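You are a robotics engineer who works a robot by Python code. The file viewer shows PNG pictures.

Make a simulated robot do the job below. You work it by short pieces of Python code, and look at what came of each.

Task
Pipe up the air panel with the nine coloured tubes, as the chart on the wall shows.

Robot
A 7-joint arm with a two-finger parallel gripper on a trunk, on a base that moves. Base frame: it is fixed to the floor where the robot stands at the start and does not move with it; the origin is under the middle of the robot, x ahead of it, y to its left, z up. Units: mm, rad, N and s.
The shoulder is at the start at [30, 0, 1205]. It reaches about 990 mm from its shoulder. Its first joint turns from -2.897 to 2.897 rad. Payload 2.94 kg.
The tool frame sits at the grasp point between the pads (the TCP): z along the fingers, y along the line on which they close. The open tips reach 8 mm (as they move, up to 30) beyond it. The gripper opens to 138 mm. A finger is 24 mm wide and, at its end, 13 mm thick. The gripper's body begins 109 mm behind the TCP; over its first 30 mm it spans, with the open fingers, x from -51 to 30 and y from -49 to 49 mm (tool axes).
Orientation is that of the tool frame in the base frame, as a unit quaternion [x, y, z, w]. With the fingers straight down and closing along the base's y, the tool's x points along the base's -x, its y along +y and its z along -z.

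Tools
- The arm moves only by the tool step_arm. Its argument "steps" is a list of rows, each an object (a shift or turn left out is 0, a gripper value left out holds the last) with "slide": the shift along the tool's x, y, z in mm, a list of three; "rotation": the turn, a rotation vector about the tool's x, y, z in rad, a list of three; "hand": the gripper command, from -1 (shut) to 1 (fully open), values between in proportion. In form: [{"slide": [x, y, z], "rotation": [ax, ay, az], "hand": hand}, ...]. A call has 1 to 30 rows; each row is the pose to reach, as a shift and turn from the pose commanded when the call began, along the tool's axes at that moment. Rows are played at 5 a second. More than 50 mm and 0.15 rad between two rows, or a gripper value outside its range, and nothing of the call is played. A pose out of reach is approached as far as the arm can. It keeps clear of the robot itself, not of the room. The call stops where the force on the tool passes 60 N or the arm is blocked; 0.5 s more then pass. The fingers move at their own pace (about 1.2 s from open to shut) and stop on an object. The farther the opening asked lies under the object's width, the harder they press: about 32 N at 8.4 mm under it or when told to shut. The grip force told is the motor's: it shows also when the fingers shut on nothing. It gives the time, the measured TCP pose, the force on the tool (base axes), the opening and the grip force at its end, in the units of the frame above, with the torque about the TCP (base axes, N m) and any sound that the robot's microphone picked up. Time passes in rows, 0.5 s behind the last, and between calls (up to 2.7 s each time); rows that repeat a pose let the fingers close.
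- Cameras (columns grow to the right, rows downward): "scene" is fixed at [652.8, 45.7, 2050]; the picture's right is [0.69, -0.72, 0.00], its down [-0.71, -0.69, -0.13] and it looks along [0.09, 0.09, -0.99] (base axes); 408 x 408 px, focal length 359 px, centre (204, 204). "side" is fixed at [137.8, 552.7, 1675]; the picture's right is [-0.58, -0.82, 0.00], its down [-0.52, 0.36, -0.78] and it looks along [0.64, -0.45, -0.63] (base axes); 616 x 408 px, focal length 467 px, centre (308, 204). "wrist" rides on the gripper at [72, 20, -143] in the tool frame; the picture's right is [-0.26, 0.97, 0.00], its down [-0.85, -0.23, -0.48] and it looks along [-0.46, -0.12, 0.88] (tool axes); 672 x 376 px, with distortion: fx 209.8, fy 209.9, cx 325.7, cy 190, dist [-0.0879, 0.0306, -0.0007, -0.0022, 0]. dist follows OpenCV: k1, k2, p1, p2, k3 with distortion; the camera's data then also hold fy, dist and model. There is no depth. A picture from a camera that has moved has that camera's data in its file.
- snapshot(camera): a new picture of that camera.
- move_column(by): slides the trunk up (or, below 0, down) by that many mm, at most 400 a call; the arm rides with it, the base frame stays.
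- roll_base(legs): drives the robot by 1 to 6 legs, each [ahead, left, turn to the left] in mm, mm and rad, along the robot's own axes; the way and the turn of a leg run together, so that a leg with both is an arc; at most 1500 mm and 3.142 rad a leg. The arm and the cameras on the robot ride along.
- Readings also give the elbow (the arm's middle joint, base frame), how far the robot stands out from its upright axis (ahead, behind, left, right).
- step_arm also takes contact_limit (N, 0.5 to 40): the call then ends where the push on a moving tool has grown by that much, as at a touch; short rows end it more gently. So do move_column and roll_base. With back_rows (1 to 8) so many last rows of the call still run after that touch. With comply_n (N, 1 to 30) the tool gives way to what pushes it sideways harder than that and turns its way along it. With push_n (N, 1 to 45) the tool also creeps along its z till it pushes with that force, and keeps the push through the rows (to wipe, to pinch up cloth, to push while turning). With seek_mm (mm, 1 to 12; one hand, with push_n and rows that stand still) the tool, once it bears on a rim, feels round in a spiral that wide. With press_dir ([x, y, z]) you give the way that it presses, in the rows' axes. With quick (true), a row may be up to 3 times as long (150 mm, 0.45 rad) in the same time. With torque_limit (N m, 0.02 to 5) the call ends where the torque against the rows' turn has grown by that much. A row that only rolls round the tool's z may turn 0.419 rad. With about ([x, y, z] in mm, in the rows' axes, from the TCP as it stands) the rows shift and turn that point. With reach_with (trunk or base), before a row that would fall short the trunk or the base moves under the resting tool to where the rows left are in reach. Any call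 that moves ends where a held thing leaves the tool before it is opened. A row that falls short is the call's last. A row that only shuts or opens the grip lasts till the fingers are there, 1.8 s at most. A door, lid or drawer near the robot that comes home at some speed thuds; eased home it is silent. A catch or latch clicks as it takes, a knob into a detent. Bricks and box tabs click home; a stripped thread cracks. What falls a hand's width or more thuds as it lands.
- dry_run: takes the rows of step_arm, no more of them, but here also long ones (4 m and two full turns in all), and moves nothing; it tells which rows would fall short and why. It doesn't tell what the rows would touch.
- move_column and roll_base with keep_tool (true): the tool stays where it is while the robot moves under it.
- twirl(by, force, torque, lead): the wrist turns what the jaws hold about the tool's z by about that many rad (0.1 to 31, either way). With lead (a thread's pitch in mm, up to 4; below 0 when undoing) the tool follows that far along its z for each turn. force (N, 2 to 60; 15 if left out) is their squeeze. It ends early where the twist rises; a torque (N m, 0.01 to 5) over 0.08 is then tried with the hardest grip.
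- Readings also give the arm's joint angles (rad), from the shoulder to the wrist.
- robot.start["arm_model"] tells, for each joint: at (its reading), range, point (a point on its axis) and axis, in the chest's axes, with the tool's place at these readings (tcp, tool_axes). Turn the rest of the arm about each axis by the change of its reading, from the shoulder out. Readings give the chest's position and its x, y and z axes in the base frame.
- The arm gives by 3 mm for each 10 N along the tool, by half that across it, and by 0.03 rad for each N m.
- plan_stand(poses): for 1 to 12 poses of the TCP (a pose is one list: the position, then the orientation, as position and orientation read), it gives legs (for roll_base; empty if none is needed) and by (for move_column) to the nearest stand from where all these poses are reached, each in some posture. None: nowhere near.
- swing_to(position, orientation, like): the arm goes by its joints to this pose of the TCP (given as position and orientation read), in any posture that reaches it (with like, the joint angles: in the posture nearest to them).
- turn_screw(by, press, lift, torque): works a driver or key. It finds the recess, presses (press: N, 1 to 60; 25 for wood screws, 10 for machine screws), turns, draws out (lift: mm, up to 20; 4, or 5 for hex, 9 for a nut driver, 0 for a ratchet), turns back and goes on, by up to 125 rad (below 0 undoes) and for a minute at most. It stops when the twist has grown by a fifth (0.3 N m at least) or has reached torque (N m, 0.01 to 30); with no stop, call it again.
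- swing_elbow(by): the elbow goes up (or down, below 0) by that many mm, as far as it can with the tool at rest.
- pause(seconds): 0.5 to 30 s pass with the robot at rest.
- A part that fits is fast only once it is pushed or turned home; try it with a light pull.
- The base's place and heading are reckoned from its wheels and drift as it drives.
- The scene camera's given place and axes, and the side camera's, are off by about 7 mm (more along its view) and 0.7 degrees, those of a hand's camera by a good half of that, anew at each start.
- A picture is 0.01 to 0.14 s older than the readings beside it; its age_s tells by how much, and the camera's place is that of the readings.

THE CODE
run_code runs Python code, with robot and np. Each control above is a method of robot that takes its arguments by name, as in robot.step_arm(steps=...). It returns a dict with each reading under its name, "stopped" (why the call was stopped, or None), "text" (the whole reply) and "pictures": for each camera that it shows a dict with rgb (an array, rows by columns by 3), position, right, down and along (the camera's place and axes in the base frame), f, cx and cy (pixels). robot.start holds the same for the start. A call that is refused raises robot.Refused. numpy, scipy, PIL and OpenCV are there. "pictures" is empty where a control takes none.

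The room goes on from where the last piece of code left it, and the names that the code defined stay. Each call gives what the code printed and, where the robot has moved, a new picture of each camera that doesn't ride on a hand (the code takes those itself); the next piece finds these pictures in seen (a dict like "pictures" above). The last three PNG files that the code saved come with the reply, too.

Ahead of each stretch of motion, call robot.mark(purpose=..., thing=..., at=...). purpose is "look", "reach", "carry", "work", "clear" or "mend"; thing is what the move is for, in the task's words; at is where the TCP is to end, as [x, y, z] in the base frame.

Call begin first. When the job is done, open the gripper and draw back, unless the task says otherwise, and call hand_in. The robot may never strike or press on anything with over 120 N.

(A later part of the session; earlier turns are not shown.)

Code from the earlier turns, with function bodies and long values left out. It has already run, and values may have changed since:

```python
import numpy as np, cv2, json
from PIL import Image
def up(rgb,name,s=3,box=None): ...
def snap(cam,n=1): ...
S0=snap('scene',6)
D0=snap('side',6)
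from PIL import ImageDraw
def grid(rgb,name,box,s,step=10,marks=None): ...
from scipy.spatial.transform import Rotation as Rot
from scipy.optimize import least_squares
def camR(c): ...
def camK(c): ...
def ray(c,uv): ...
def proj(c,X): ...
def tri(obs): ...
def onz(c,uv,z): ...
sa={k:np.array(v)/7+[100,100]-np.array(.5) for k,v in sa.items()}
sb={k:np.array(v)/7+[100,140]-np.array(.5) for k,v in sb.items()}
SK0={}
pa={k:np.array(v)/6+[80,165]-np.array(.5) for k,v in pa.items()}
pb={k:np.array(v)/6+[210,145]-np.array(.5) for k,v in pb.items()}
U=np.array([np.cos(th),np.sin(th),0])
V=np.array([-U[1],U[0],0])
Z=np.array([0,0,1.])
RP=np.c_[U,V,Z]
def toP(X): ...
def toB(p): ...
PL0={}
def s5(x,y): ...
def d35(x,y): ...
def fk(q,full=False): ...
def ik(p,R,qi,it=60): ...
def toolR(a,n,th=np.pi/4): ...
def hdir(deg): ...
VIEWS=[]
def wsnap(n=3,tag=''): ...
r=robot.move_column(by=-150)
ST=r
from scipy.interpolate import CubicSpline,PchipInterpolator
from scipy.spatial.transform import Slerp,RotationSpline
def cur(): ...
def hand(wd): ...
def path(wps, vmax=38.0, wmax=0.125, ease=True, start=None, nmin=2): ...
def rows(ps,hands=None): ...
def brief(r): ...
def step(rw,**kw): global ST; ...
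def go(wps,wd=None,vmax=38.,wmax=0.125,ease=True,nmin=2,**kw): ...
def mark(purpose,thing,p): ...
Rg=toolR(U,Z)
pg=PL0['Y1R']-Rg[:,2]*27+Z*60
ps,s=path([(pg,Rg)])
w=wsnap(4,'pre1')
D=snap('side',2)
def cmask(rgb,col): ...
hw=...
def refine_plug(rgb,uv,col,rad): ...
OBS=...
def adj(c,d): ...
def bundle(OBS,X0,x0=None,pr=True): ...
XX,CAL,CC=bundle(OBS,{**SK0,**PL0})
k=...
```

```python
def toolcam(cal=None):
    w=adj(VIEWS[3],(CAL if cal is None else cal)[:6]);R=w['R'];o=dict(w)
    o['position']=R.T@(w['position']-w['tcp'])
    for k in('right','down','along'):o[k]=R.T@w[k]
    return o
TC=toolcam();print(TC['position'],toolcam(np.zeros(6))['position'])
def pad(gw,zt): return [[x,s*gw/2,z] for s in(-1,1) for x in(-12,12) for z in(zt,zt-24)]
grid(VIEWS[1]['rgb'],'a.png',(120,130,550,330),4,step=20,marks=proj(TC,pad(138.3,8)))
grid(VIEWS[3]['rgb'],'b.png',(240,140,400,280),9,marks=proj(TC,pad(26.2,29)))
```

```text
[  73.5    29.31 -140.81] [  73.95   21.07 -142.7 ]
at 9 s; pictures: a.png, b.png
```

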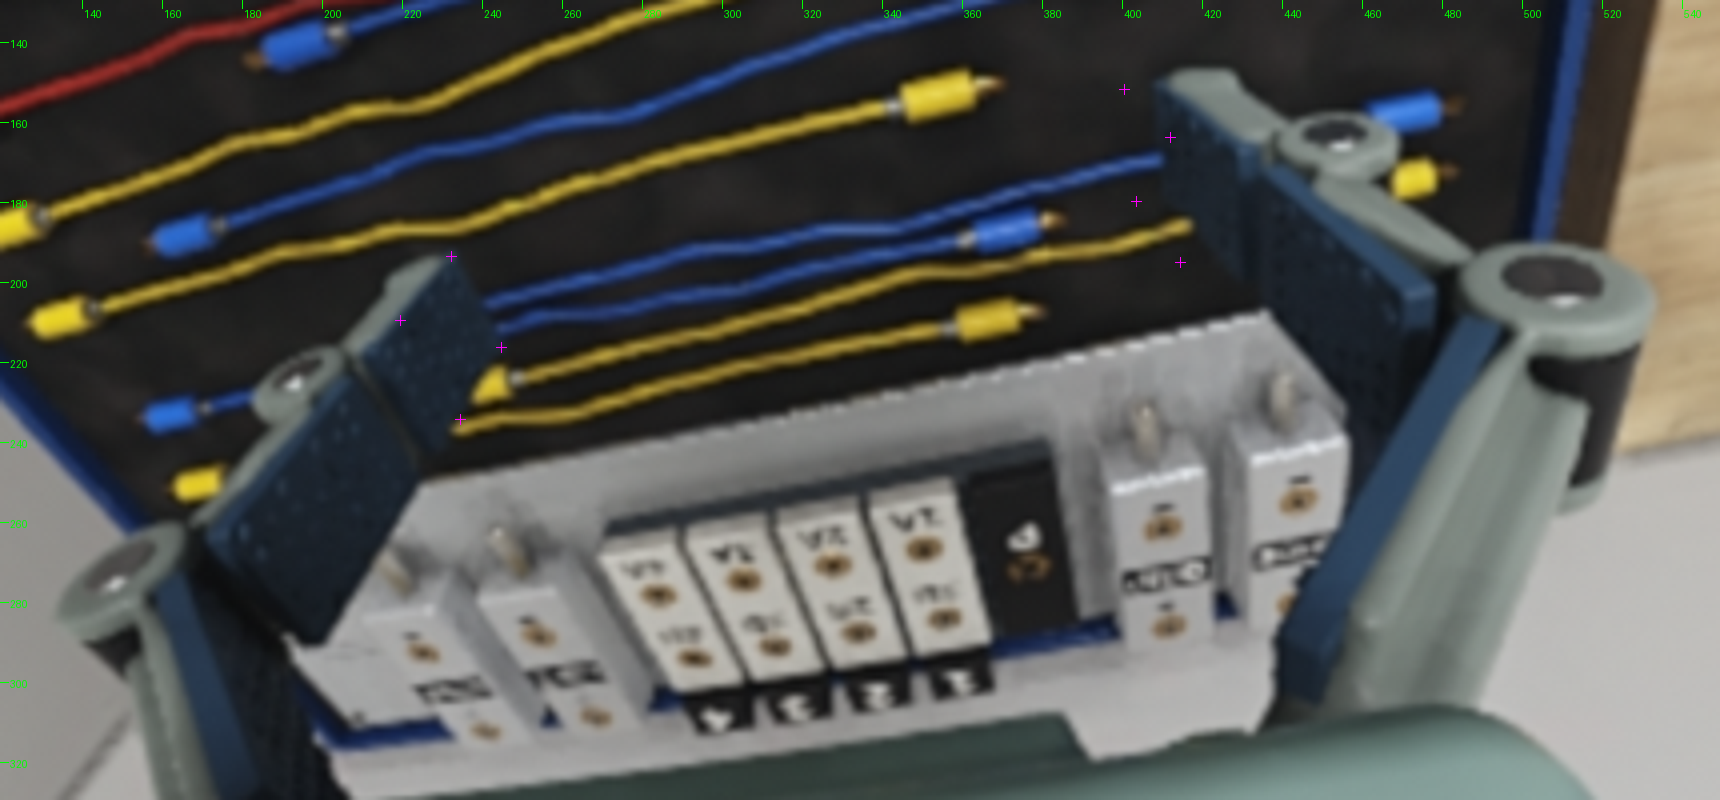

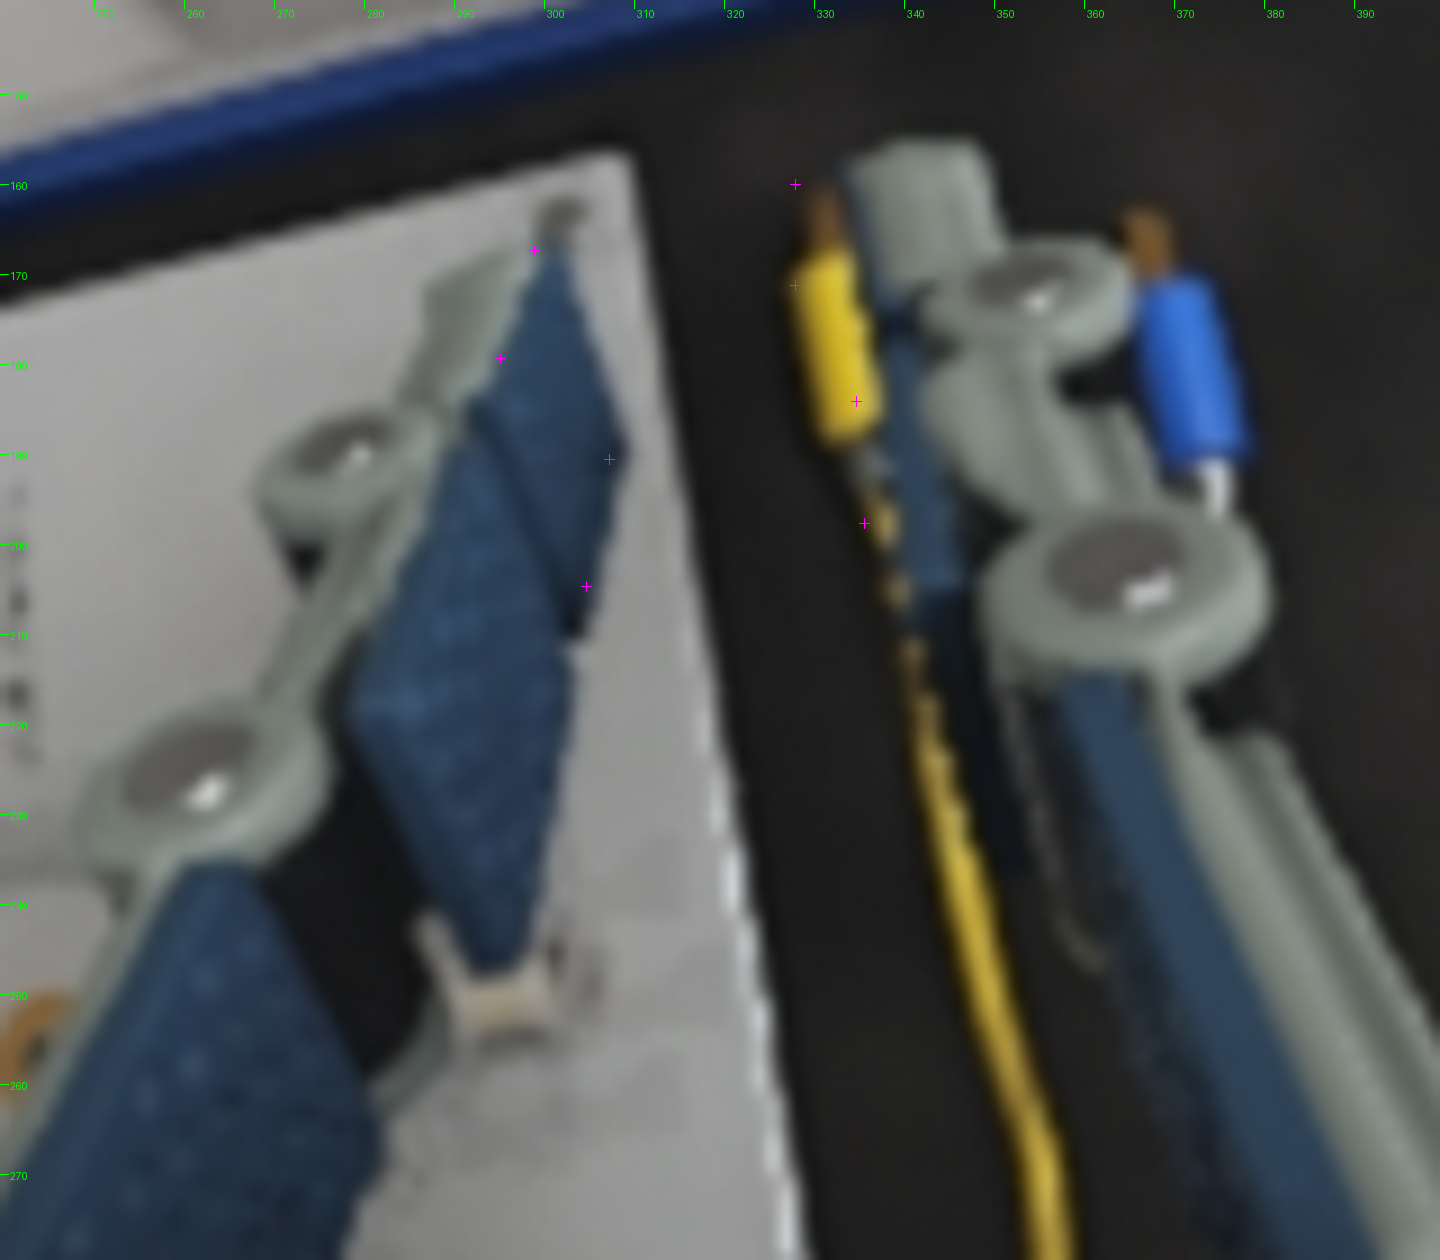

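```python
fa=lambda x,y:np.array([x/4+120-.5,y/4+130-.5]);fb=lambda x,y:np.array([x/9+240-.5,y/9+140-.5]);fc=lambda x,y:np.array([x/2-.5,y/2-.5])
FO=[(0,'h1',-1,fa(295,375)),(0,'h1',1,fa(1336,133)),(0,'h2',-1,fa(115,570)),(0,'h2',1,fa(1552,276)),(0,'t+',-1,fa(455,260)),(0,'t+',1,fa(1160,84)),(0,'t-',-1,fa(497,345)),
(1,'h1',-1,fb(340,447)),(1,'h1',1,fb(1020,283)),(1,'h2',-1,fb(190,765)),(1,'h2',1,fb(1115,567)),(1,'t+',-1,fb(563,243)),(1,'t-',-1,fb(630,450)),(1,'t+',1,fb(843,165)),
(2,'h1',-1,fc(544,386)),(2,'h1',1,fc(722,340)),(2,'h2',-1,fc(509,455)),(2,'h2',1,fc(745,401))]
GW=[138.3,26.2,34.6]
def fres(cal,g):
    # g: ztip(3), h1(x,dy,dz), h2(x,dy,dz), half width
    tc=toolcam(cal);r=[]
    for j,k,s,uv in FO:
        o={'h1':g[3:6],'h2':g[6:9],'t+':[g[9],0,0],'t-':[-g[9],0,0]}[k]
        r.append((proj(tc,[o[0],s*(GW[j]/2+o[1]),g[j]+o[2]])-uv)/(0.5 if k[0]=='h' else 1.0))
    return np.r_[np.ravel(r),(g[0]-8)/1.0,(g[9]-12)/0.5]
g0=np.array([8,29,28,15,10,-25,15,10,-60,12.])
def bundle(OBS,X0,pr=True):
    global GF
    keys=sorted({o[1] for o in OBS});ki={k:i for i,k in enumerate(keys)}
    cams=sorted({o[0] for o in OBS},key=str);wv=[c for c in cams if not isinstance(c,str)]
    grp={c:([ki[o[1]] for o in OBS if o[0]==c],np.array([o[2] for o in OBS if o[0]==c])) for c in cams}
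    nk=len(keys)
    def un(x):
        X=x[28:28+3*nk].reshape(-1,3);E=x[28+3*nk:].reshape(-1,6)
        C={'scene':adj(S0,x[6:12]),'side':adj(D0,x[12:18])}
        for j,i in enumerate(wv): C[i]=adj(VIEWS[i],x[:6]+E[j])
        return X,E,C
    def f(x):
        X,E,C=un(x);r=[]
        for c in cams: r.append(((proj(C[c],X[grp[c][0]]).reshape(-1,2)-grp[c][1])/0.35).ravel())
        r+=[x[:3]/4,x[3:6]/7,x[6:9]/15,x[9:12]/20,x[12:15]/15,x[15:18]/20,(E/[.5,.5,.5,1.5,1.5,1.5]).ravel(),fres(x[:18],x[18:28])]
        sk=[ki[k] for k in keys if k in SK0];pl=[ki[k] for k in keys if k in PL0]
        r+=[(X[sk,2]-X[sk,2].mean())/0.3,(X[pl,2]-X[pl,2].mean())/0.5]
        return np.concatenate(r)
    x=np.r_[np.zeros(18),g0,np.array([X0[k] for k in keys]).ravel(),np.zeros(6*len(wv))]
    s=least_squares(f,x,loss='soft_l1',f_scale=1.5,max_nfev=25);X,E,C=un(s.x);GF=s.x[18:28]
    if pr:
        cov=np.linalg.inv(s.jac.T@s.jac)
        print('wrist',s.x[:6],'+-',np.sqrt(np.diag(cov))[:6]);print('scene',s.x[6:12],'side',s.x[12:18]);print('finger',GF,fres(s.x[:18],GF));print(E)
        for c in cams: print(c,'rms',np.sqrt(((proj(C[c],X[grp[c][0]])-grp[c][1])**2).mean()).round(2),end='; ')
        print()
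    return {k:X[ki[k]] for k in keys},s.x[:18],C
XX,CAL,CC=bundle(OBS,XX)
for k in ['Y1R','Y1L','1A','4B','LIFT-','STOP+','SHOE+']: print(k,toP(XX[k]))
TC=toolcam();print(TC['position'])
for w in VIEWS:
    print(w['R'].T@(w['position']-w['tcp']),np.round(w['R'].T@w['along'],4).tolist(),np.round(w['R'].T@w['right'],4).tolist())
```

```text
wrist [ 3.94 -0.92  2.21  0.94  4.11  8.42] +- [0.32 0.99 1.8  2.11 1.44 1.97]
scene [ 6.92  1.66 -0.06  2.16 -6.95 -5.51] side [-0.3  -2.83  8.3   2.9  -9.3  -6.36]
finger [  3.48  25.41  24.81  12.95  14.95 -34.28  13.58  15.29 -75.48  11.95] [ 0.74 -0.42 -0.05  1.83  0.85 -0.62  0.01  3.25 -0.12 -0.17 -1.65  1.58  2.1   2.03 -0.96  0.06  2.08 -0.25 -1.   -0.33  0.03 -0.99  0.01  0.61  0.7   1.39
 -1.26  1.86 -0.63 -3.19 -0.91  0.47 -2.38 -1.01 -0.42  1.64 -4.52 -0.1 ]
[[ 0.73 -0.47 -1.1  -0.07 -1.01  1.09]
 [ 1.51 -0.44 -0.41 -0.55 -0.66 -0.27]
 [ 1.9  -1.    0.26 -0.51  1.05  2.48]
 [ 0.21 -0.52 -0.64  0.32  0.75  2.32]]
0 rms 0.2; 1 rms 0.22; 2 rms 0.2; 3 rms 0.22; scene rms 0.17; side rms 0.2; 
Y1R [350.83 -97.54 973.07]
Y1L [-34.23 -96.47 973.04]
1A [ 15.14  -0.54 998.34]
4B [142.16  48.42 998.26]
LIFT- [210.38  13.67 998.23]
STOP+ [276.11  84.08 998.13]
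SHOE+ [-148.94   86.75  998.27]
[  72.67   24.8  -140.32]
[  73.22   20.38 -143.3 ] [-0.459, -0.125, 0.8796] [-0.2642, 0.9645, -0.0008]
[  73.11   19.54 -143.1 ] [-0.4602, -0.1254, 0.8789] [-0.2633, 0.9647, -0.0002]
[  72.69   19.18 -142.9 ] [-0.4588, -0.1249, 0.8798] [-0.2619, 0.9651, 0.0005]
[  73.95   21.07 -142.7 ] [-0.4598, -0.1254, 0.8791] [-0.263, 0.9648, 0.0001]
at 9 s; pictures: none, as the robot has not moved
```

```python
_p=np.mean([w['R'].T@(w['position']-w['tcp']) for w in VIEWS],0);_R=np.mean([camR(w)@w['R'] for w in VIEWS],0)
TC0=dict(VIEWS[0]);TC0.pop('rgb');TC0['position']=_p;TC0['right'],TC0['down'],TC0['along']=_R
def toolcam(cal=None): return adj(TC0,(CAL if cal is None else cal)[:6])
XX,CAL,CC=bundle(OBS,XX)
for k in ['Y1R','Y1L','1A','4B','LIFT-','STOP+','SHOE+']: print(k,toP(XX[k]))
TC=toolcam();print(TC['position'])
PD=dict(r=7.5,hl=12.5,tr=3.0,tl=12.,cr=4.5,cl=7.)
def basis(a):
    a=np.array(a,float)/np.linalg.norm(a);b=np.cross(a,[0.1,0.2,1] if abs(a[2])<.9 else [1,0,0]);b/=np.linalg.norm(b);return a,b,np.cross(a,b)
def cyl(c,a,r,s0,s1,n=24):
    a,b,d=basis(a);t=np.linspace(0,2*np.pi,n,endpoint=False);ring=r*(np.outer(np.cos(t),b)+np.outer(np.sin(t),d))
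    return np.r_[c+a*s0+ring,c+a*s1+ring]
def plug_polys(cam,c,a):
    out=[]
    for r,s0,s1 in[(PD['r'],-PD['hl'],PD['hl']),(PD['tr'],PD['hl'],PD['hl']+PD['tl']),(PD['cr'],-PD['hl']-PD['cl'],-PD['hl'])]:
        out.append(cv2.convexHull(proj(cam,cyl(c,a,r,s0,s1)).astype(np.float32)).reshape(-1,2))
    return out
def crop(rgb,ctr,half,s,polys=(),marks=(),gam=1.0):
    if np.isscalar(half): half=(half,half)
    x0,y0=int(round(ctr[0]))-half[0],int(round(ctr[1]))-half[1]
    if gam!=1: rgb=(255*(rgb/255.)**gam).astype(np.uint8)
    im=Image.fromarray(rgb).crop((x0,y0,x0+2*half[0],y0+2*half[1])).resize((2*half[0]*s,2*half[1]*s),Image.BICUBIC);d=ImageDraw.Draw(im)
    f=lambda m:((m[0]-x0+.5)*s,(m[1]-y0+.5)*s)
    for pl in polys: d.line([f(m) for m in list(pl)+[pl[0]]],fill=(255,0,255))
    for m in marks:
        X,Y=f(m);d.line([(X-6,Y),(X+6,Y)],fill=(0,255,0));d.line([(X,Y-6),(X,Y+6)],fill=(0,255,0))
    d.text((3,3),f'{x0},{y0} x{s}',fill=(0,255,255))
    return im
def sheet(ims,name,cols=None):
    cols=cols or len(ims);W=max(i.width for i in ims);H=max(i.height for i in ims)
    o=Image.new('RGB',(W*cols,H*((len(ims)+cols-1)//cols)))
    for i,im in enumerate(ims): o.paste(im,(W*(i%cols),H*(i//cols)))
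    o.save(name)
ims=[]
for i,k in[(3,'Y3R'),(3,'B4R'),(3,'Y1R'),(2,'Y4L'),(1,'Y4L'),(1,'Y3L')]:
    a=U if k[-1]=='R' else -U
    ims.append(crop(VIEWS[i]['rgb'],proj(CC[i],XX[k]),(28,28),8,plug_polys(CC[i],XX[k],a),gam=.7))
sheet(ims,'a.png',3)
```

```text
wrist [ 5.   -1.57  3.39  1.5   5.9   7.73] +- [0.3  0.79 1.43 2.05 1.39 1.69]
scene [ 7.76  0.26  2.71  2.9  -7.03 -6.33] side [ -4.55  -3.48  11.75   3.46 -12.84  -5.34]
finger [  5.22  26.53  25.99  12.72  14.37 -35.97  13.11  14.98 -76.38  11.64] [ 0.36 -0.52  0.64  0.93  1.23 -1.43  0.71  1.72  0.24 -1.24 -1.71  0.3   2.13  0.4  -0.43  0.14  1.15  0.02 -0.75 -0.05 -0.32 -0.72  0.1  -0.12  0.64  0.14
 -1.14  1.08 -0.19 -3.16 -1.72  0.62 -2.17 -0.84 -0.68  1.74 -2.78 -0.72]
[[ 0.18 -0.1  -0.34  0.71 -0.5   1.15]
 [ 0.41  0.24  0.14  0.19 -0.95 -0.46]
 [ 0.71 -0.41  0.28 -0.79  0.86  2.05]
 [-0.12 -0.25 -0.65  0.25  1.86  1.9 ]]
0 rms 0.19; 1 rms 0.2; 2 rms 0.17; 3 rms 0.15; scene rms 0.15; side rms 0.16; 
Y1R [351.41 -97.11 972.32]
Y1L [-33.24 -95.69 972.32]
1A [ 16.1   -0.04 997.65]
4B [142.99  48.78 997.59]
LIFT- [211.09  14.   997.55]
STOP+ [276.8   84.27 997.49]
SHOE+ [-147.5    87.13  997.58]
[  71.7    24.81 -139.27]
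at 9 s; pictures: a.png
```

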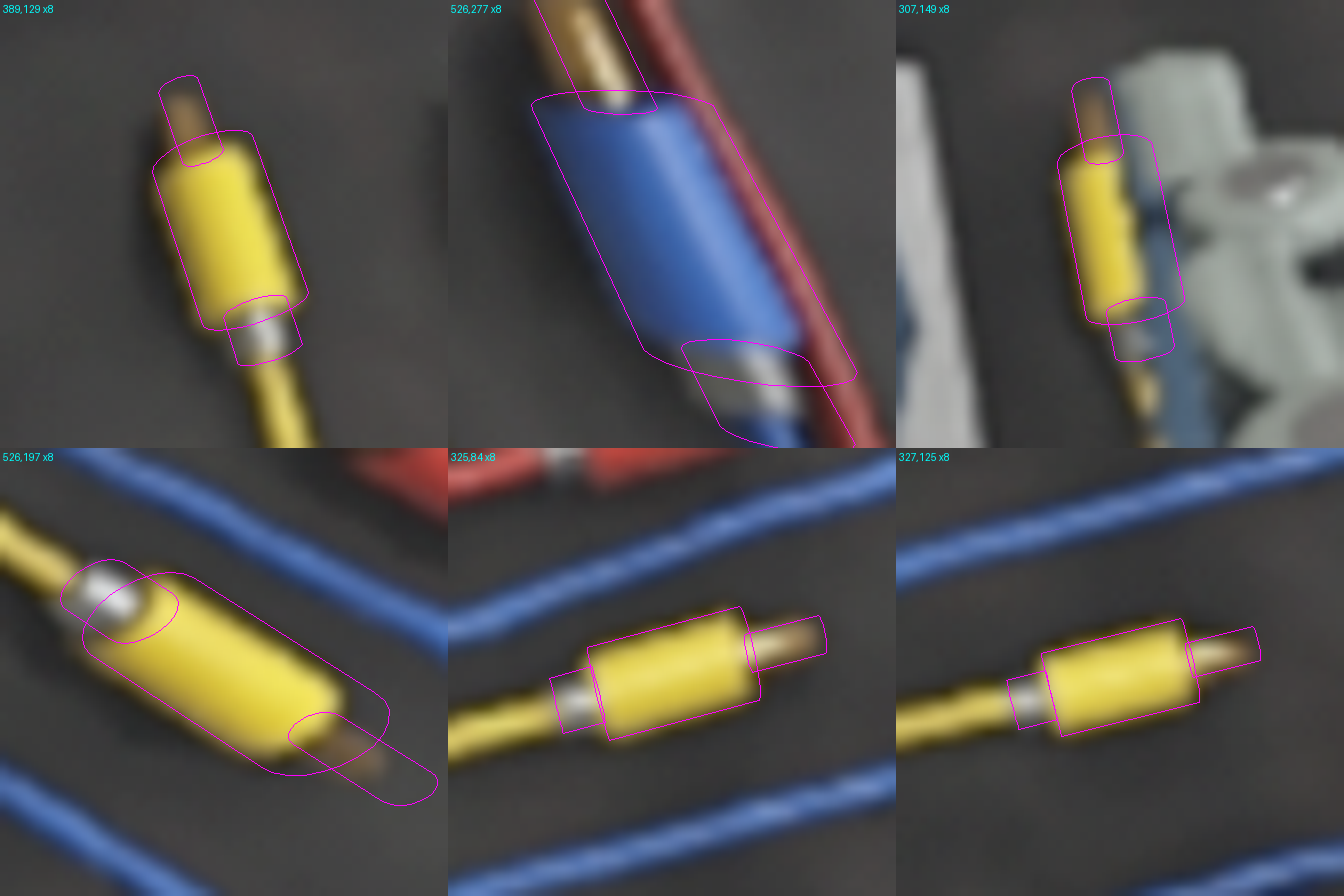

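```python
PD=dict(r=7.0,hl=12.,tr=3.0,tl=11.,cr=4.2,cl=6.)
def body_centroid(cam,c,a):
    pl=plug_polys(cam,c,a);s=8;o=np.floor(np.min(np.vstack(pl),0))-2;n=(np.ceil(np.max(np.vstack(pl),0)-o+3)*s).astype(int)
    m=np.zeros((n[1],n[0]),np.uint8);cv2.fillConvexPoly(m,np.round((pl[0]-o)*s).astype(np.int32),1)
    front=(cam['position']-c)@a
    if front>PD['hl']: cv2.fillConvexPoly(m,np.round((pl[1]-o)*s).astype(np.int32),0)
    if front<-PD['hl']: cv2.fillConvexPoly(m,np.round((pl[2]-o)*s).astype(np.int32),0)
    ys,xs=np.nonzero(m);return np.array([xs.mean(),ys.mean()])/s+o
OBS2=[]
for c,k,uv in OBS:
    if k in PL0:
        a=U if k[-1]=='R' else -U
        uv=uv-(body_centroid(CC[c],XX[k],a)-proj(CC[c],XX[k]))
    OBS2.append((c,k,uv))
XX,CAL,CC=bundle(OBS2,XX)
for k in ['Y1R','Y1L','1A','4B','LIFT-','STOP+','SHOE+']: print(k,toP(XX[k]))
TC=toolcam();print(TC['position'])
ims=[]
for i,k in[(3,'Y3R'),(3,'B4R'),(3,'Y1R'),(2,'Y4L'),(1,'Y4L'),(2,'Y1R')]:
    a=U if k[-1]=='R' else -U
    ims.append(crop(VIEWS[i]['rgb'],proj(CC[i],XX[k]),(28,28),7,plug_polys(CC[i],XX[k],a),gam=.7))
sheet(ims,'a.png',3)
print(toP(onz(CC[3],[(670-1)/2,(405-1)/2],971)),toP(onz(adj(VIEWS[3],CAL[:6]),proj(CC[3],XX['Y1R']),XX['Y1R'][2])))
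```

```text
wrist [ 5.12 -2.33  6.11  2.32  6.05  3.95] +- [0.28 0.65 1.21 1.98 1.3  1.42]
scene [ 13.73  -4.2    5.71   6.55  -2.52 -11.29] side [ -8.73  -3.25  12.96   4.59 -16.89  -8.42]
finger [  6.95  28.13  27.62  12.11  14.26 -35.19  12.56  14.84 -75.5   11.4 ] [ 0.68  0.44  0.81 -0.1   2.   -0.33  1.07  0.16 -0.37 -0.85 -1.3  -0.26  1.47  0.42 -0.2   0.5   1.02 -0.13 -0.17  0.34 -0.4  -0.97 -0.19 -0.12  0.35 -0.2
 -1.25  0.91  0.04 -2.78 -1.84  0.4  -1.58 -0.44 -0.74  1.37 -1.05 -1.21]
[[-0.19 -0.11 -0.34  0.9   0.94  0.57]
 [ 0.04  0.26 -0.    0.21  0.44 -0.98]
 [ 0.12 -0.23  0.27 -1.15 -0.01  0.4 ]
 [-0.17  0.28 -0.01  0.9   0.52  0.14]]
0 rms 0.19; 1 rms 0.17; 2 rms 0.11; 3 rms 0.08; scene rms 0.13; side rms 0.14; 
Y1R [351.99 -96.9  967.27]
Y1L [-31.76 -93.39 967.38]
1A [ 17.78   1.01 995.02]
4B [144.88  49.35 995.01]
LIFT- [212.85  13.97 994.94]
STOP+ [278.64  84.05 994.97]
SHOE+ [-145.51   89.2   994.96]
[  71.06   24.76 -136.52]
[321.72 -91.31 971.  ] [352.43 -97.31 967.27]
at 9 s; pictures: a.png
```

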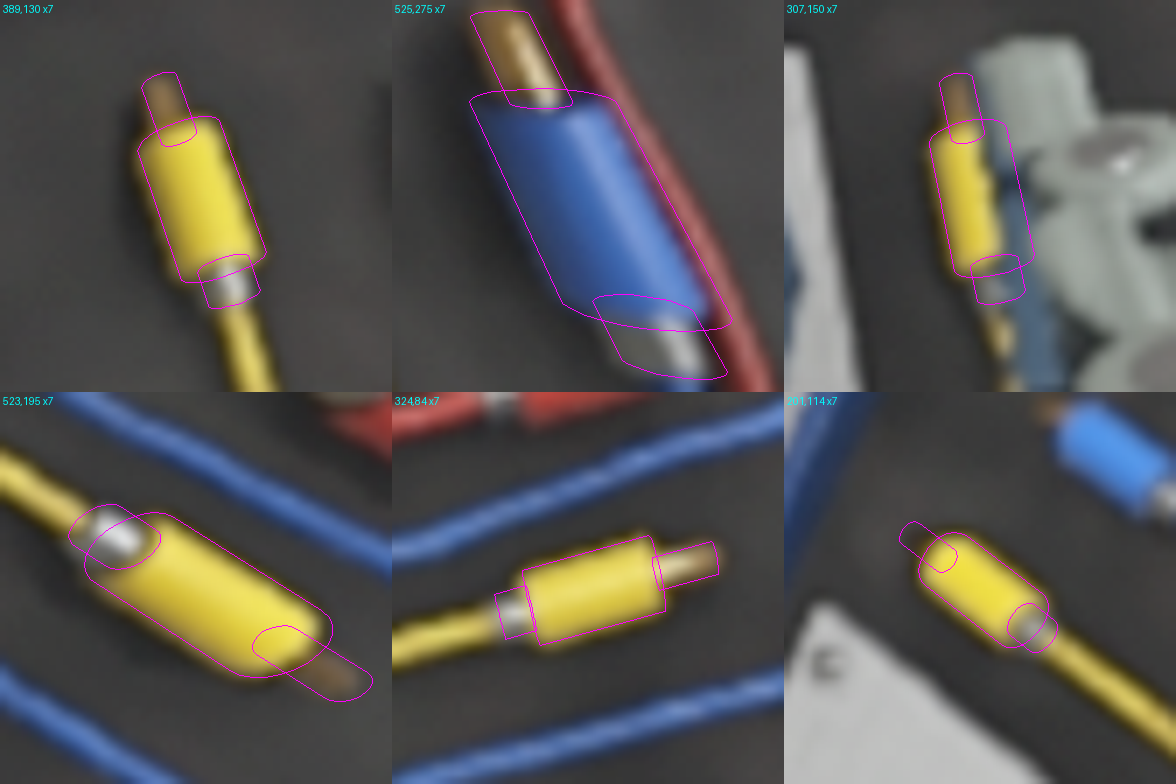

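```python
SK={k:XX[k].copy() for k in SK0};PL={k:XX[k].copy() for k in PL0}
ZT=29.0
def grasp_pose(c,a,n=Z,th=np.pi/4,ta=1.5,tn=2.5):
    R=toolR(a,n,th);a=np.array(a,float)/np.linalg.norm(a);n=np.array(n,float);n=n-a*(a@n);n/=np.linalg.norm(n)
    return c+ta*a+tn*n-ZT*R[:,2],R
def wcam(w):
    # calibrated hand camera from the mean of both readings
    return adj(w,CAL[:6])
def look(n=3,tag=''):
    w=wsnap(n,tag);return wcam(w)
c1=toB([352.2,-97.1,967.3]);a1=U.copy()
pg,Rg=grasp_pose(c1,a1)
mark('reach','yellow tube plug',pg)
go([(pg+Z*14,Rg)],wd=24,vmax=25)
w=look()
def fingers(cam,gw=None):
    p,R=cur();gw=gw or ST['grip_width'];return proj(cam,p+np.array([[x,s*gw/2,28.2] for s in(-1,1) for x in(-11.4,11.4)])@R.T)
sheet([crop(w['rgb'],proj(w,c1),40,10,plug_polys(w,c1,a1),fingers(w),gam=.7)],'a.png')
```

```text
t 10.8 P [ 334.29  -97.76 1007.6 ] F [-0.14 -0.02 -0.8 ] gw 24.8 gf 0.0 q [0.127, 0.689, -0.079, 1.306, -0.822, 1.131, -1.4] stop None {"joints allow a turn about the tool's z of": [5.411, -1.745]}
at 11 s; pictures: scene, side, a.png
```

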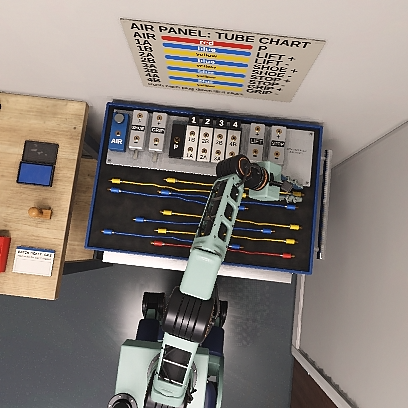

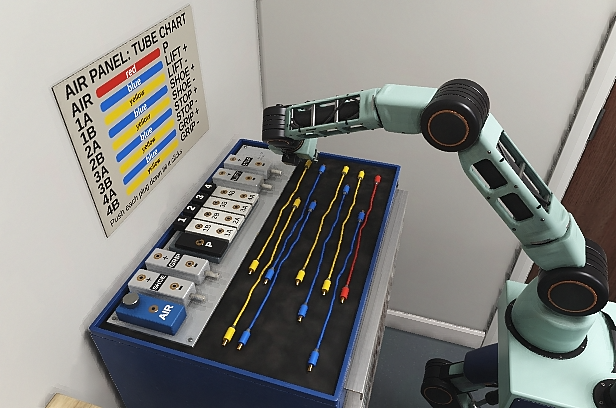

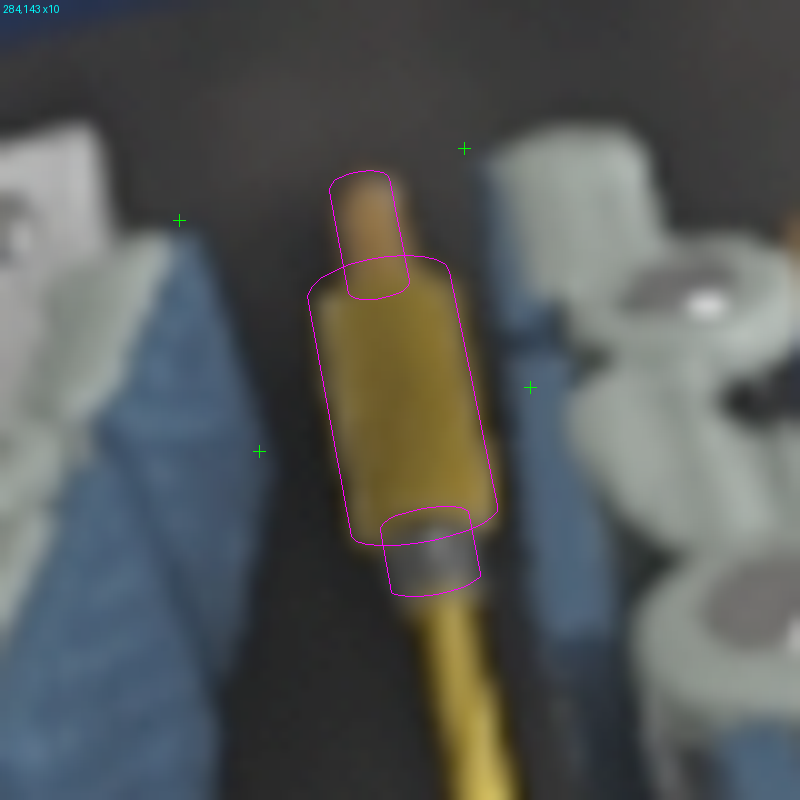

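```python
for w_ in VIEWS[1:]:
    Rt=camR(w_).T@camR(TC0); pt=w_['position']-Rt@TC0['position']
    print(w_['tag'],toP(w_['tcp']),toP(pt),Rot.from_matrix(Rt@w_['R'].T).as_rotvec()*1000)
print('target',toP(pg+Z*14),Rot.from_matrix(cur()[1]@Rg.T).as_rotvec()@RP*1000)
for i in range(3):
    c_=robot.snapshot(camera='wrist')['pictures']['wrist'];print(c_['position'])
print(ST['text'])
```

```text
lowered [   4.65 -226.75 1116.9 ] [   5.2  -226.5  1117.07] [ 0.42 -0.79 -0.24]
mid [ 172.85 -154.96 1088.2 ] [ 173.16 -154.09 1088.  ] [-1.08  0.27  1.09]
pre1 [ 311.13  -91.5  1061.4 ] [ 311.77  -92.49 1061.66] [0.41 0.13 0.27]
 [ 334.29  -97.76 1007.6 ] [ 333.06  -98.31 1006.64] [-0.92  0.89  0.43]
target [ 333.19  -97.1  1004.31] [-2.28 -6.17 -1.54]
[ 918.9  -12.9 1159.3]
[ 918.9  -12.9 1159.3]
[ 918.9  -12.9 1159.3]
time: 10.8
position: [966.1, -41.7, 1007.6]
orientation: [0.827, -0.409, 0.345, 0.172]
contact_force: [-0.1, 0.1, -0.8]
wrist_torque: [0.03, -0.02, -0.02]
grip_width: 24.8
grip_force: 0.0
joint angles: [0.127, 0.689, -0.079, 1.306, -0.822, 1.131, -1.4]
elbow: [545.5, -29.3, 1307.5]
joints allow a turn about the tool's z of: [5.411, -1.745]
trunk travel left (down, up): [-275.0, 179.0]
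robot x, y, heading: [299.0, -173.2, 0.644]
stands out: [657.0, 283.0, 283.0, 326.0]
chest position: [299.3, -170.3, 1054.9]
chest axes: [[0.799, 0.6014, 0.0], [-0.6014, 0.799, 0.0], [0.0, 0.0, 1.0]]
at 11 s; pictures: none, as the robot has not moved
```

```python
def fuse(c_):
    Rt=camR(c_).T@camR(TC0); pt=c_['position']-Rt@TC0['position']
    p=np.array(ST['position'],float);R=Rot.from_quat(ST['orientation']).as_matrix()
    Rm=Rot.from_matrix([R,Rt]).mean().as_matrix();ST['fused']=((p+pt)/2,Rm)
def cur():
    if 'fused' not in ST: fuse(robot.snapshot(camera='wrist')['pictures']['wrist'])
    return ST['fused']
def camat(p,R,rgb=None):
    o=dict(TC);o['position']=p+R@TC['position']
    for k in('right','down','along'):o[k]=R@TC[k]
    o['rgb']=rgb;o['tcp']=p;o['R']=R;return o
def look(n=3,tag=''):
    w=wsnap(n,tag);fuse(w);p,R=cur();w['fp']=p;w['fR']=R;return camat(p,R,w['rgb'])
def brief(r):
    p=cur()[0];print('t',r['time'],'P',toP(p),'F',np.array(r['contact_force'])@RP,'gw',r['grip_width'],'gf',r['grip_force'],'stop',r['stopped'],{k:v for k,v in r.items() if k not in robot.start and k not in('taken','fused') and not k.startswith('joints allow')})
p,R=cur();print(toP(p))
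ps=[(pg+Z*h,Rg) for h in(11,7,4,2,0.5,-1,-2.5,-4)]+[(pg+Z*-3,Rg)]
r=step(rows(ps),contact_limit=2.5,back_rows=1)
print(r['text']);print(toP(pg))
w=look()
sheet([crop(w['rgb'],proj(w,c1),40,10,plug_polys(w,c1,a1),fingers(w),gam=.7)],'a.png')
```

```text
[ 333.68  -98.04 1007.12]
t 13.2 P [334.18 -97.72 989.76] F [0.47 0.78 1.4 ] gw 24.8 gf 0.0 stop stopped in row 9: the force on the tool changed by as much as was asked; the commanded pose now lies on the row's line, as far along as the tool got {'stopped in row 9': "the force on the tool changed by as much as was asked; the commanded pose now lies on the row's line, as far along as the tool got"}
time: 13.2
position: [966.5, -41.8, 990.1]
orientation: [0.828, -0.41, 0.342, 0.17]
contact_force: [0.9, 0.1, 1.4]
wrist_torque: [0.01, 0.01, -0.05]
grip_width: 24.8
grip_force: 0.0
joint angles: [0.129, 0.709, -0.08, 1.321, -0.824, 1.103, -1.379]
elbow: [550.4, -29.9, 1304.5]
joints allow a turn about the tool's z of: [5.411, -1.745]
trunk travel left (down, up): [-275.0, 179.0]
robot x, y, heading: [299.0, -173.2, 0.644]
stands out: [658.0, 283.0, 283.0, 326.0]
chest position: [299.4, -170.3, 1054.8]
chest axes: [[0.799, 0.6014, 0.0], [-0.6014, 0.799, 0.0], [0.0, 0.0, 1.0]]
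stopped in row 9: the force on the tool changed by as much as was asked; the commanded pose now lies on the row's line, as far along as the tool got
[333.19 -97.1  990.31]
at 13 s; pictures: scene, side, a.png
```

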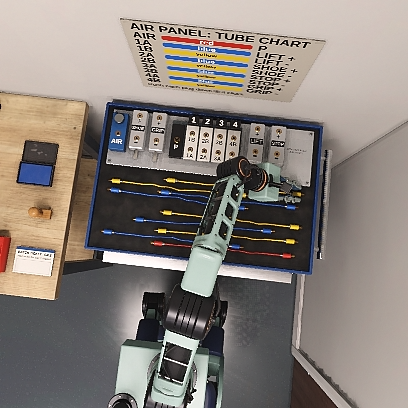

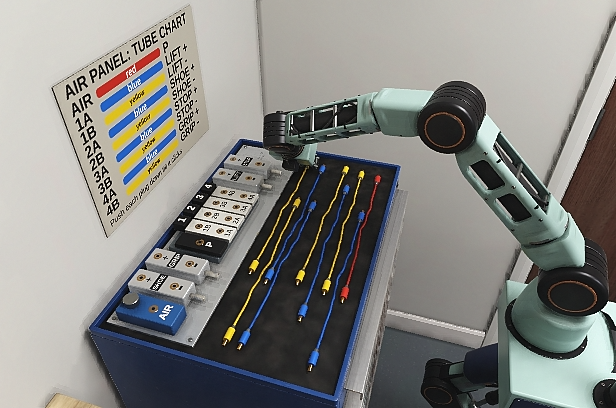

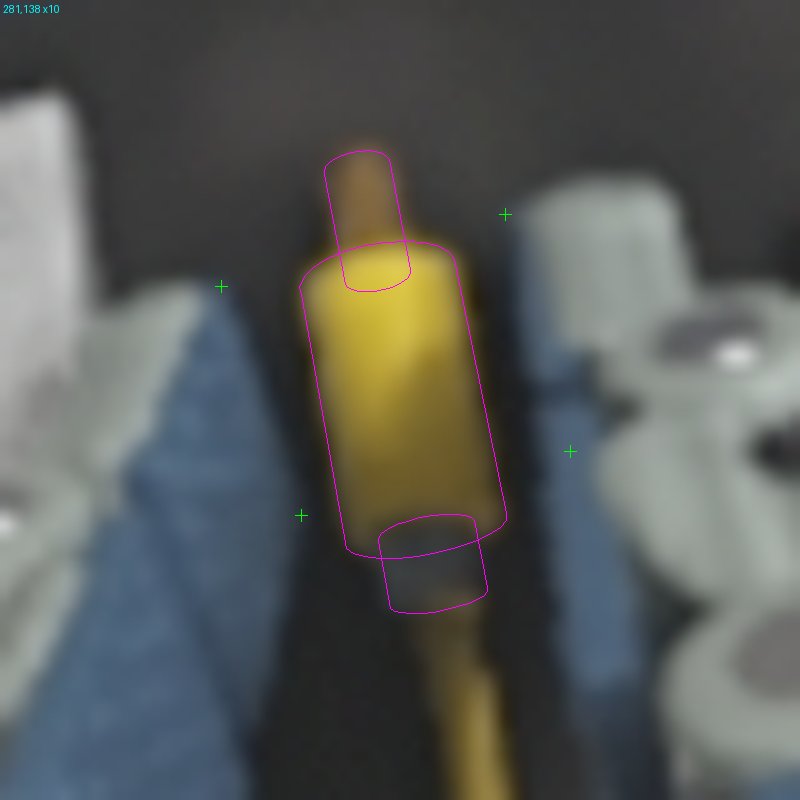

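```python
def shut(dz=0.6):
    p,R=cur();rw=rows([(p+Z*dz,R)]*2,[hand(14),-1.0]);return step(rw)
mark('reach','yellow tube plug',pg)
shut()
w=look();p,R=cur()
# plug in the tool frame
CT=R.T@(c1-p);AT=R.T@a1;print(CT,AT)
im1=crop(w['rgb'],proj(w,c1),40,8,plug_polys(w,c1,a1),fingers(w),gam=.7)
sheet([im1],'a.png')
HP=np.array([[x,y,z] for x in(-51,30) for y in(-49,49) for z in(-109,-200)]+[[x,y,z] for x in(55,105) for y in(0,50) for z in(-130,-180)]+[[-85,y,z] for y in(-25,25) for z in(-140,-190)]+[[x,y,-275] for x in(-55,55) for y in (-55,55)],float)
def clearance(ps):
    a=np.array([toP(p+HP@R.T) for p,R in ps]);return 'min z',a[...,2].min().round(),'max v',a[...,1].max().round()
def plugpath(wps,**kw):
    # wps given for the plug's centre; returns TCP poses
    p,R=cur();ps,s=path(wps,start=(p+R@CT,R),**kw);return [(c-R_@CT,R_) for c,R_ in ps],s
def insR(dg,at=None):
    at=AT if at is None else at
    n=np.cross([0,1.,0],at);n/=np.linalg.norm(n)   # tool direction that lay upward at the grasp
    if n[0]<0:n=-n
    h=hdir(dg);return np.c_[-Z,h,np.cross(-Z,h)]@np.c_[at,n,np.cross(at,n)].T
Ri=insR(0);print(RP.T@Ri,RP.T@toolR(-Z,hdir(0)))
sl=Slerp([0,1],Rot.from_matrix([R,Ri]));s_=SK['LIFT-']
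wps=[(c1+Z*35,sl(0.08).as_matrix()),(toB([290,-60,1060]),sl(0.55).as_matrix()),(s_+Z*55-V*5,sl(0.97).as_matrix()),(s_+Z*38,Ri)]
ps,s=plugpath(wps);print(len(ps),clearance(ps));print(robot.dry_run(steps=rows(ps))['text'])
```

```text
t 14.1 P [334.26 -97.78 989.66] F [-0.21  0.54 -1.1 ] gw 12.5 gf 31.2 stop None {}
[-3.07 -0.79 28.5 ] [ 0.71 -0.    0.71]
[[-0.   -1.   -0.  ]
 [-0.71  0.    0.71]
 [-0.71  0.   -0.71]] [[ 0.   -1.   -0.  ]
 [-0.71 -0.    0.71]
 [-0.71  0.   -0.71]]
19 ('min z', np.float64(1048.0), 'max v', np.float64(-31.0))
every row is in reach
at 14 s; pictures: scene, side, a.png
```

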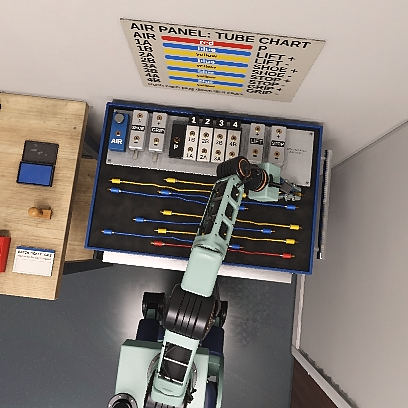

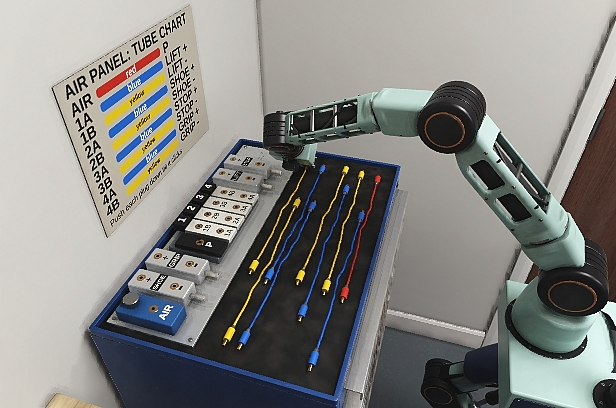

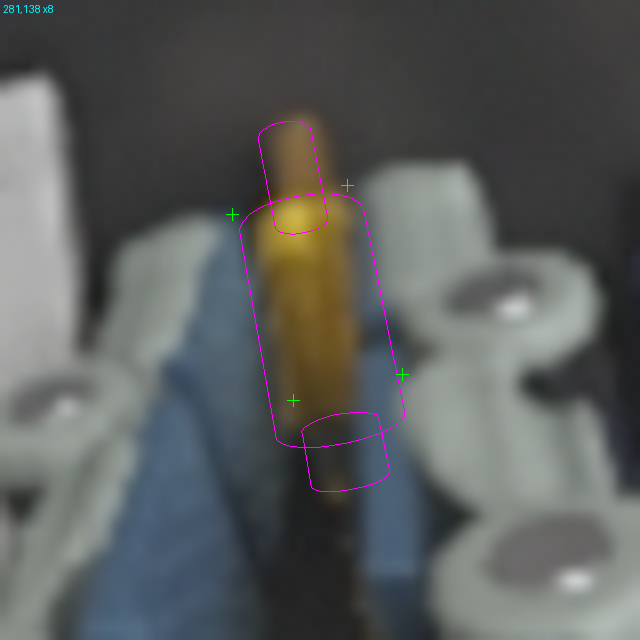

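```python
CT[1]=0
ps,s=plugpath(wps)
mark('carry','yellow tube plug to LIFT -',ps[-1][0])
step(rows(ps))
def held():
    p,R=cur();return p+R@CT,R@AT
def fixedcam(name,n=2):
    c=snap(name,n);o=dict(CC[name]);o['rgb']=c['rgb'];return o
def ring(c,r,n=20):
    t=np.linspace(0,2*np.pi,n,endpoint=False);return c+r*(np.outer(np.cos(t),U)+np.outer(np.sin(t),V))
def show_ins(k,name='a.png',ov=True):
    global w,D
    w=look();c,a=held();D=fixedcam('side');s_=SK[k]
    i1=crop(w['rgb'],proj(w,(c+s_)/2+a*6),36,10,(plug_polys(w,c,a)+[proj(w,ring(s_,3)),proj(w,ring(s_,8))]) if ov else (),gam=.8)
    i2=crop(D['rgb'],proj(D,(c+s_)/2),24,15,(plug_polys(D,c,a)+[proj(D,ring(s_,8))]) if ov else (),gam=.8)
    sheet([i1,i2],name);print('tip-socket',(c+a*23-s_)@RP,'axis',a@RP)
show_ins('LIFT-')
up(w['rgb'],'w.png',2)
```

```text
t 18.4 P [ 213.39   -8.98 1051.77] F [-0.07  0.56  0.1 ] gw 12.5 gf 32.0 stop None {}
tip-socket [ 0.45 -0.52 15.92] axis [-0.  0. -1.]
at 18 s; pictures: scene, side, a.png, w.png
```

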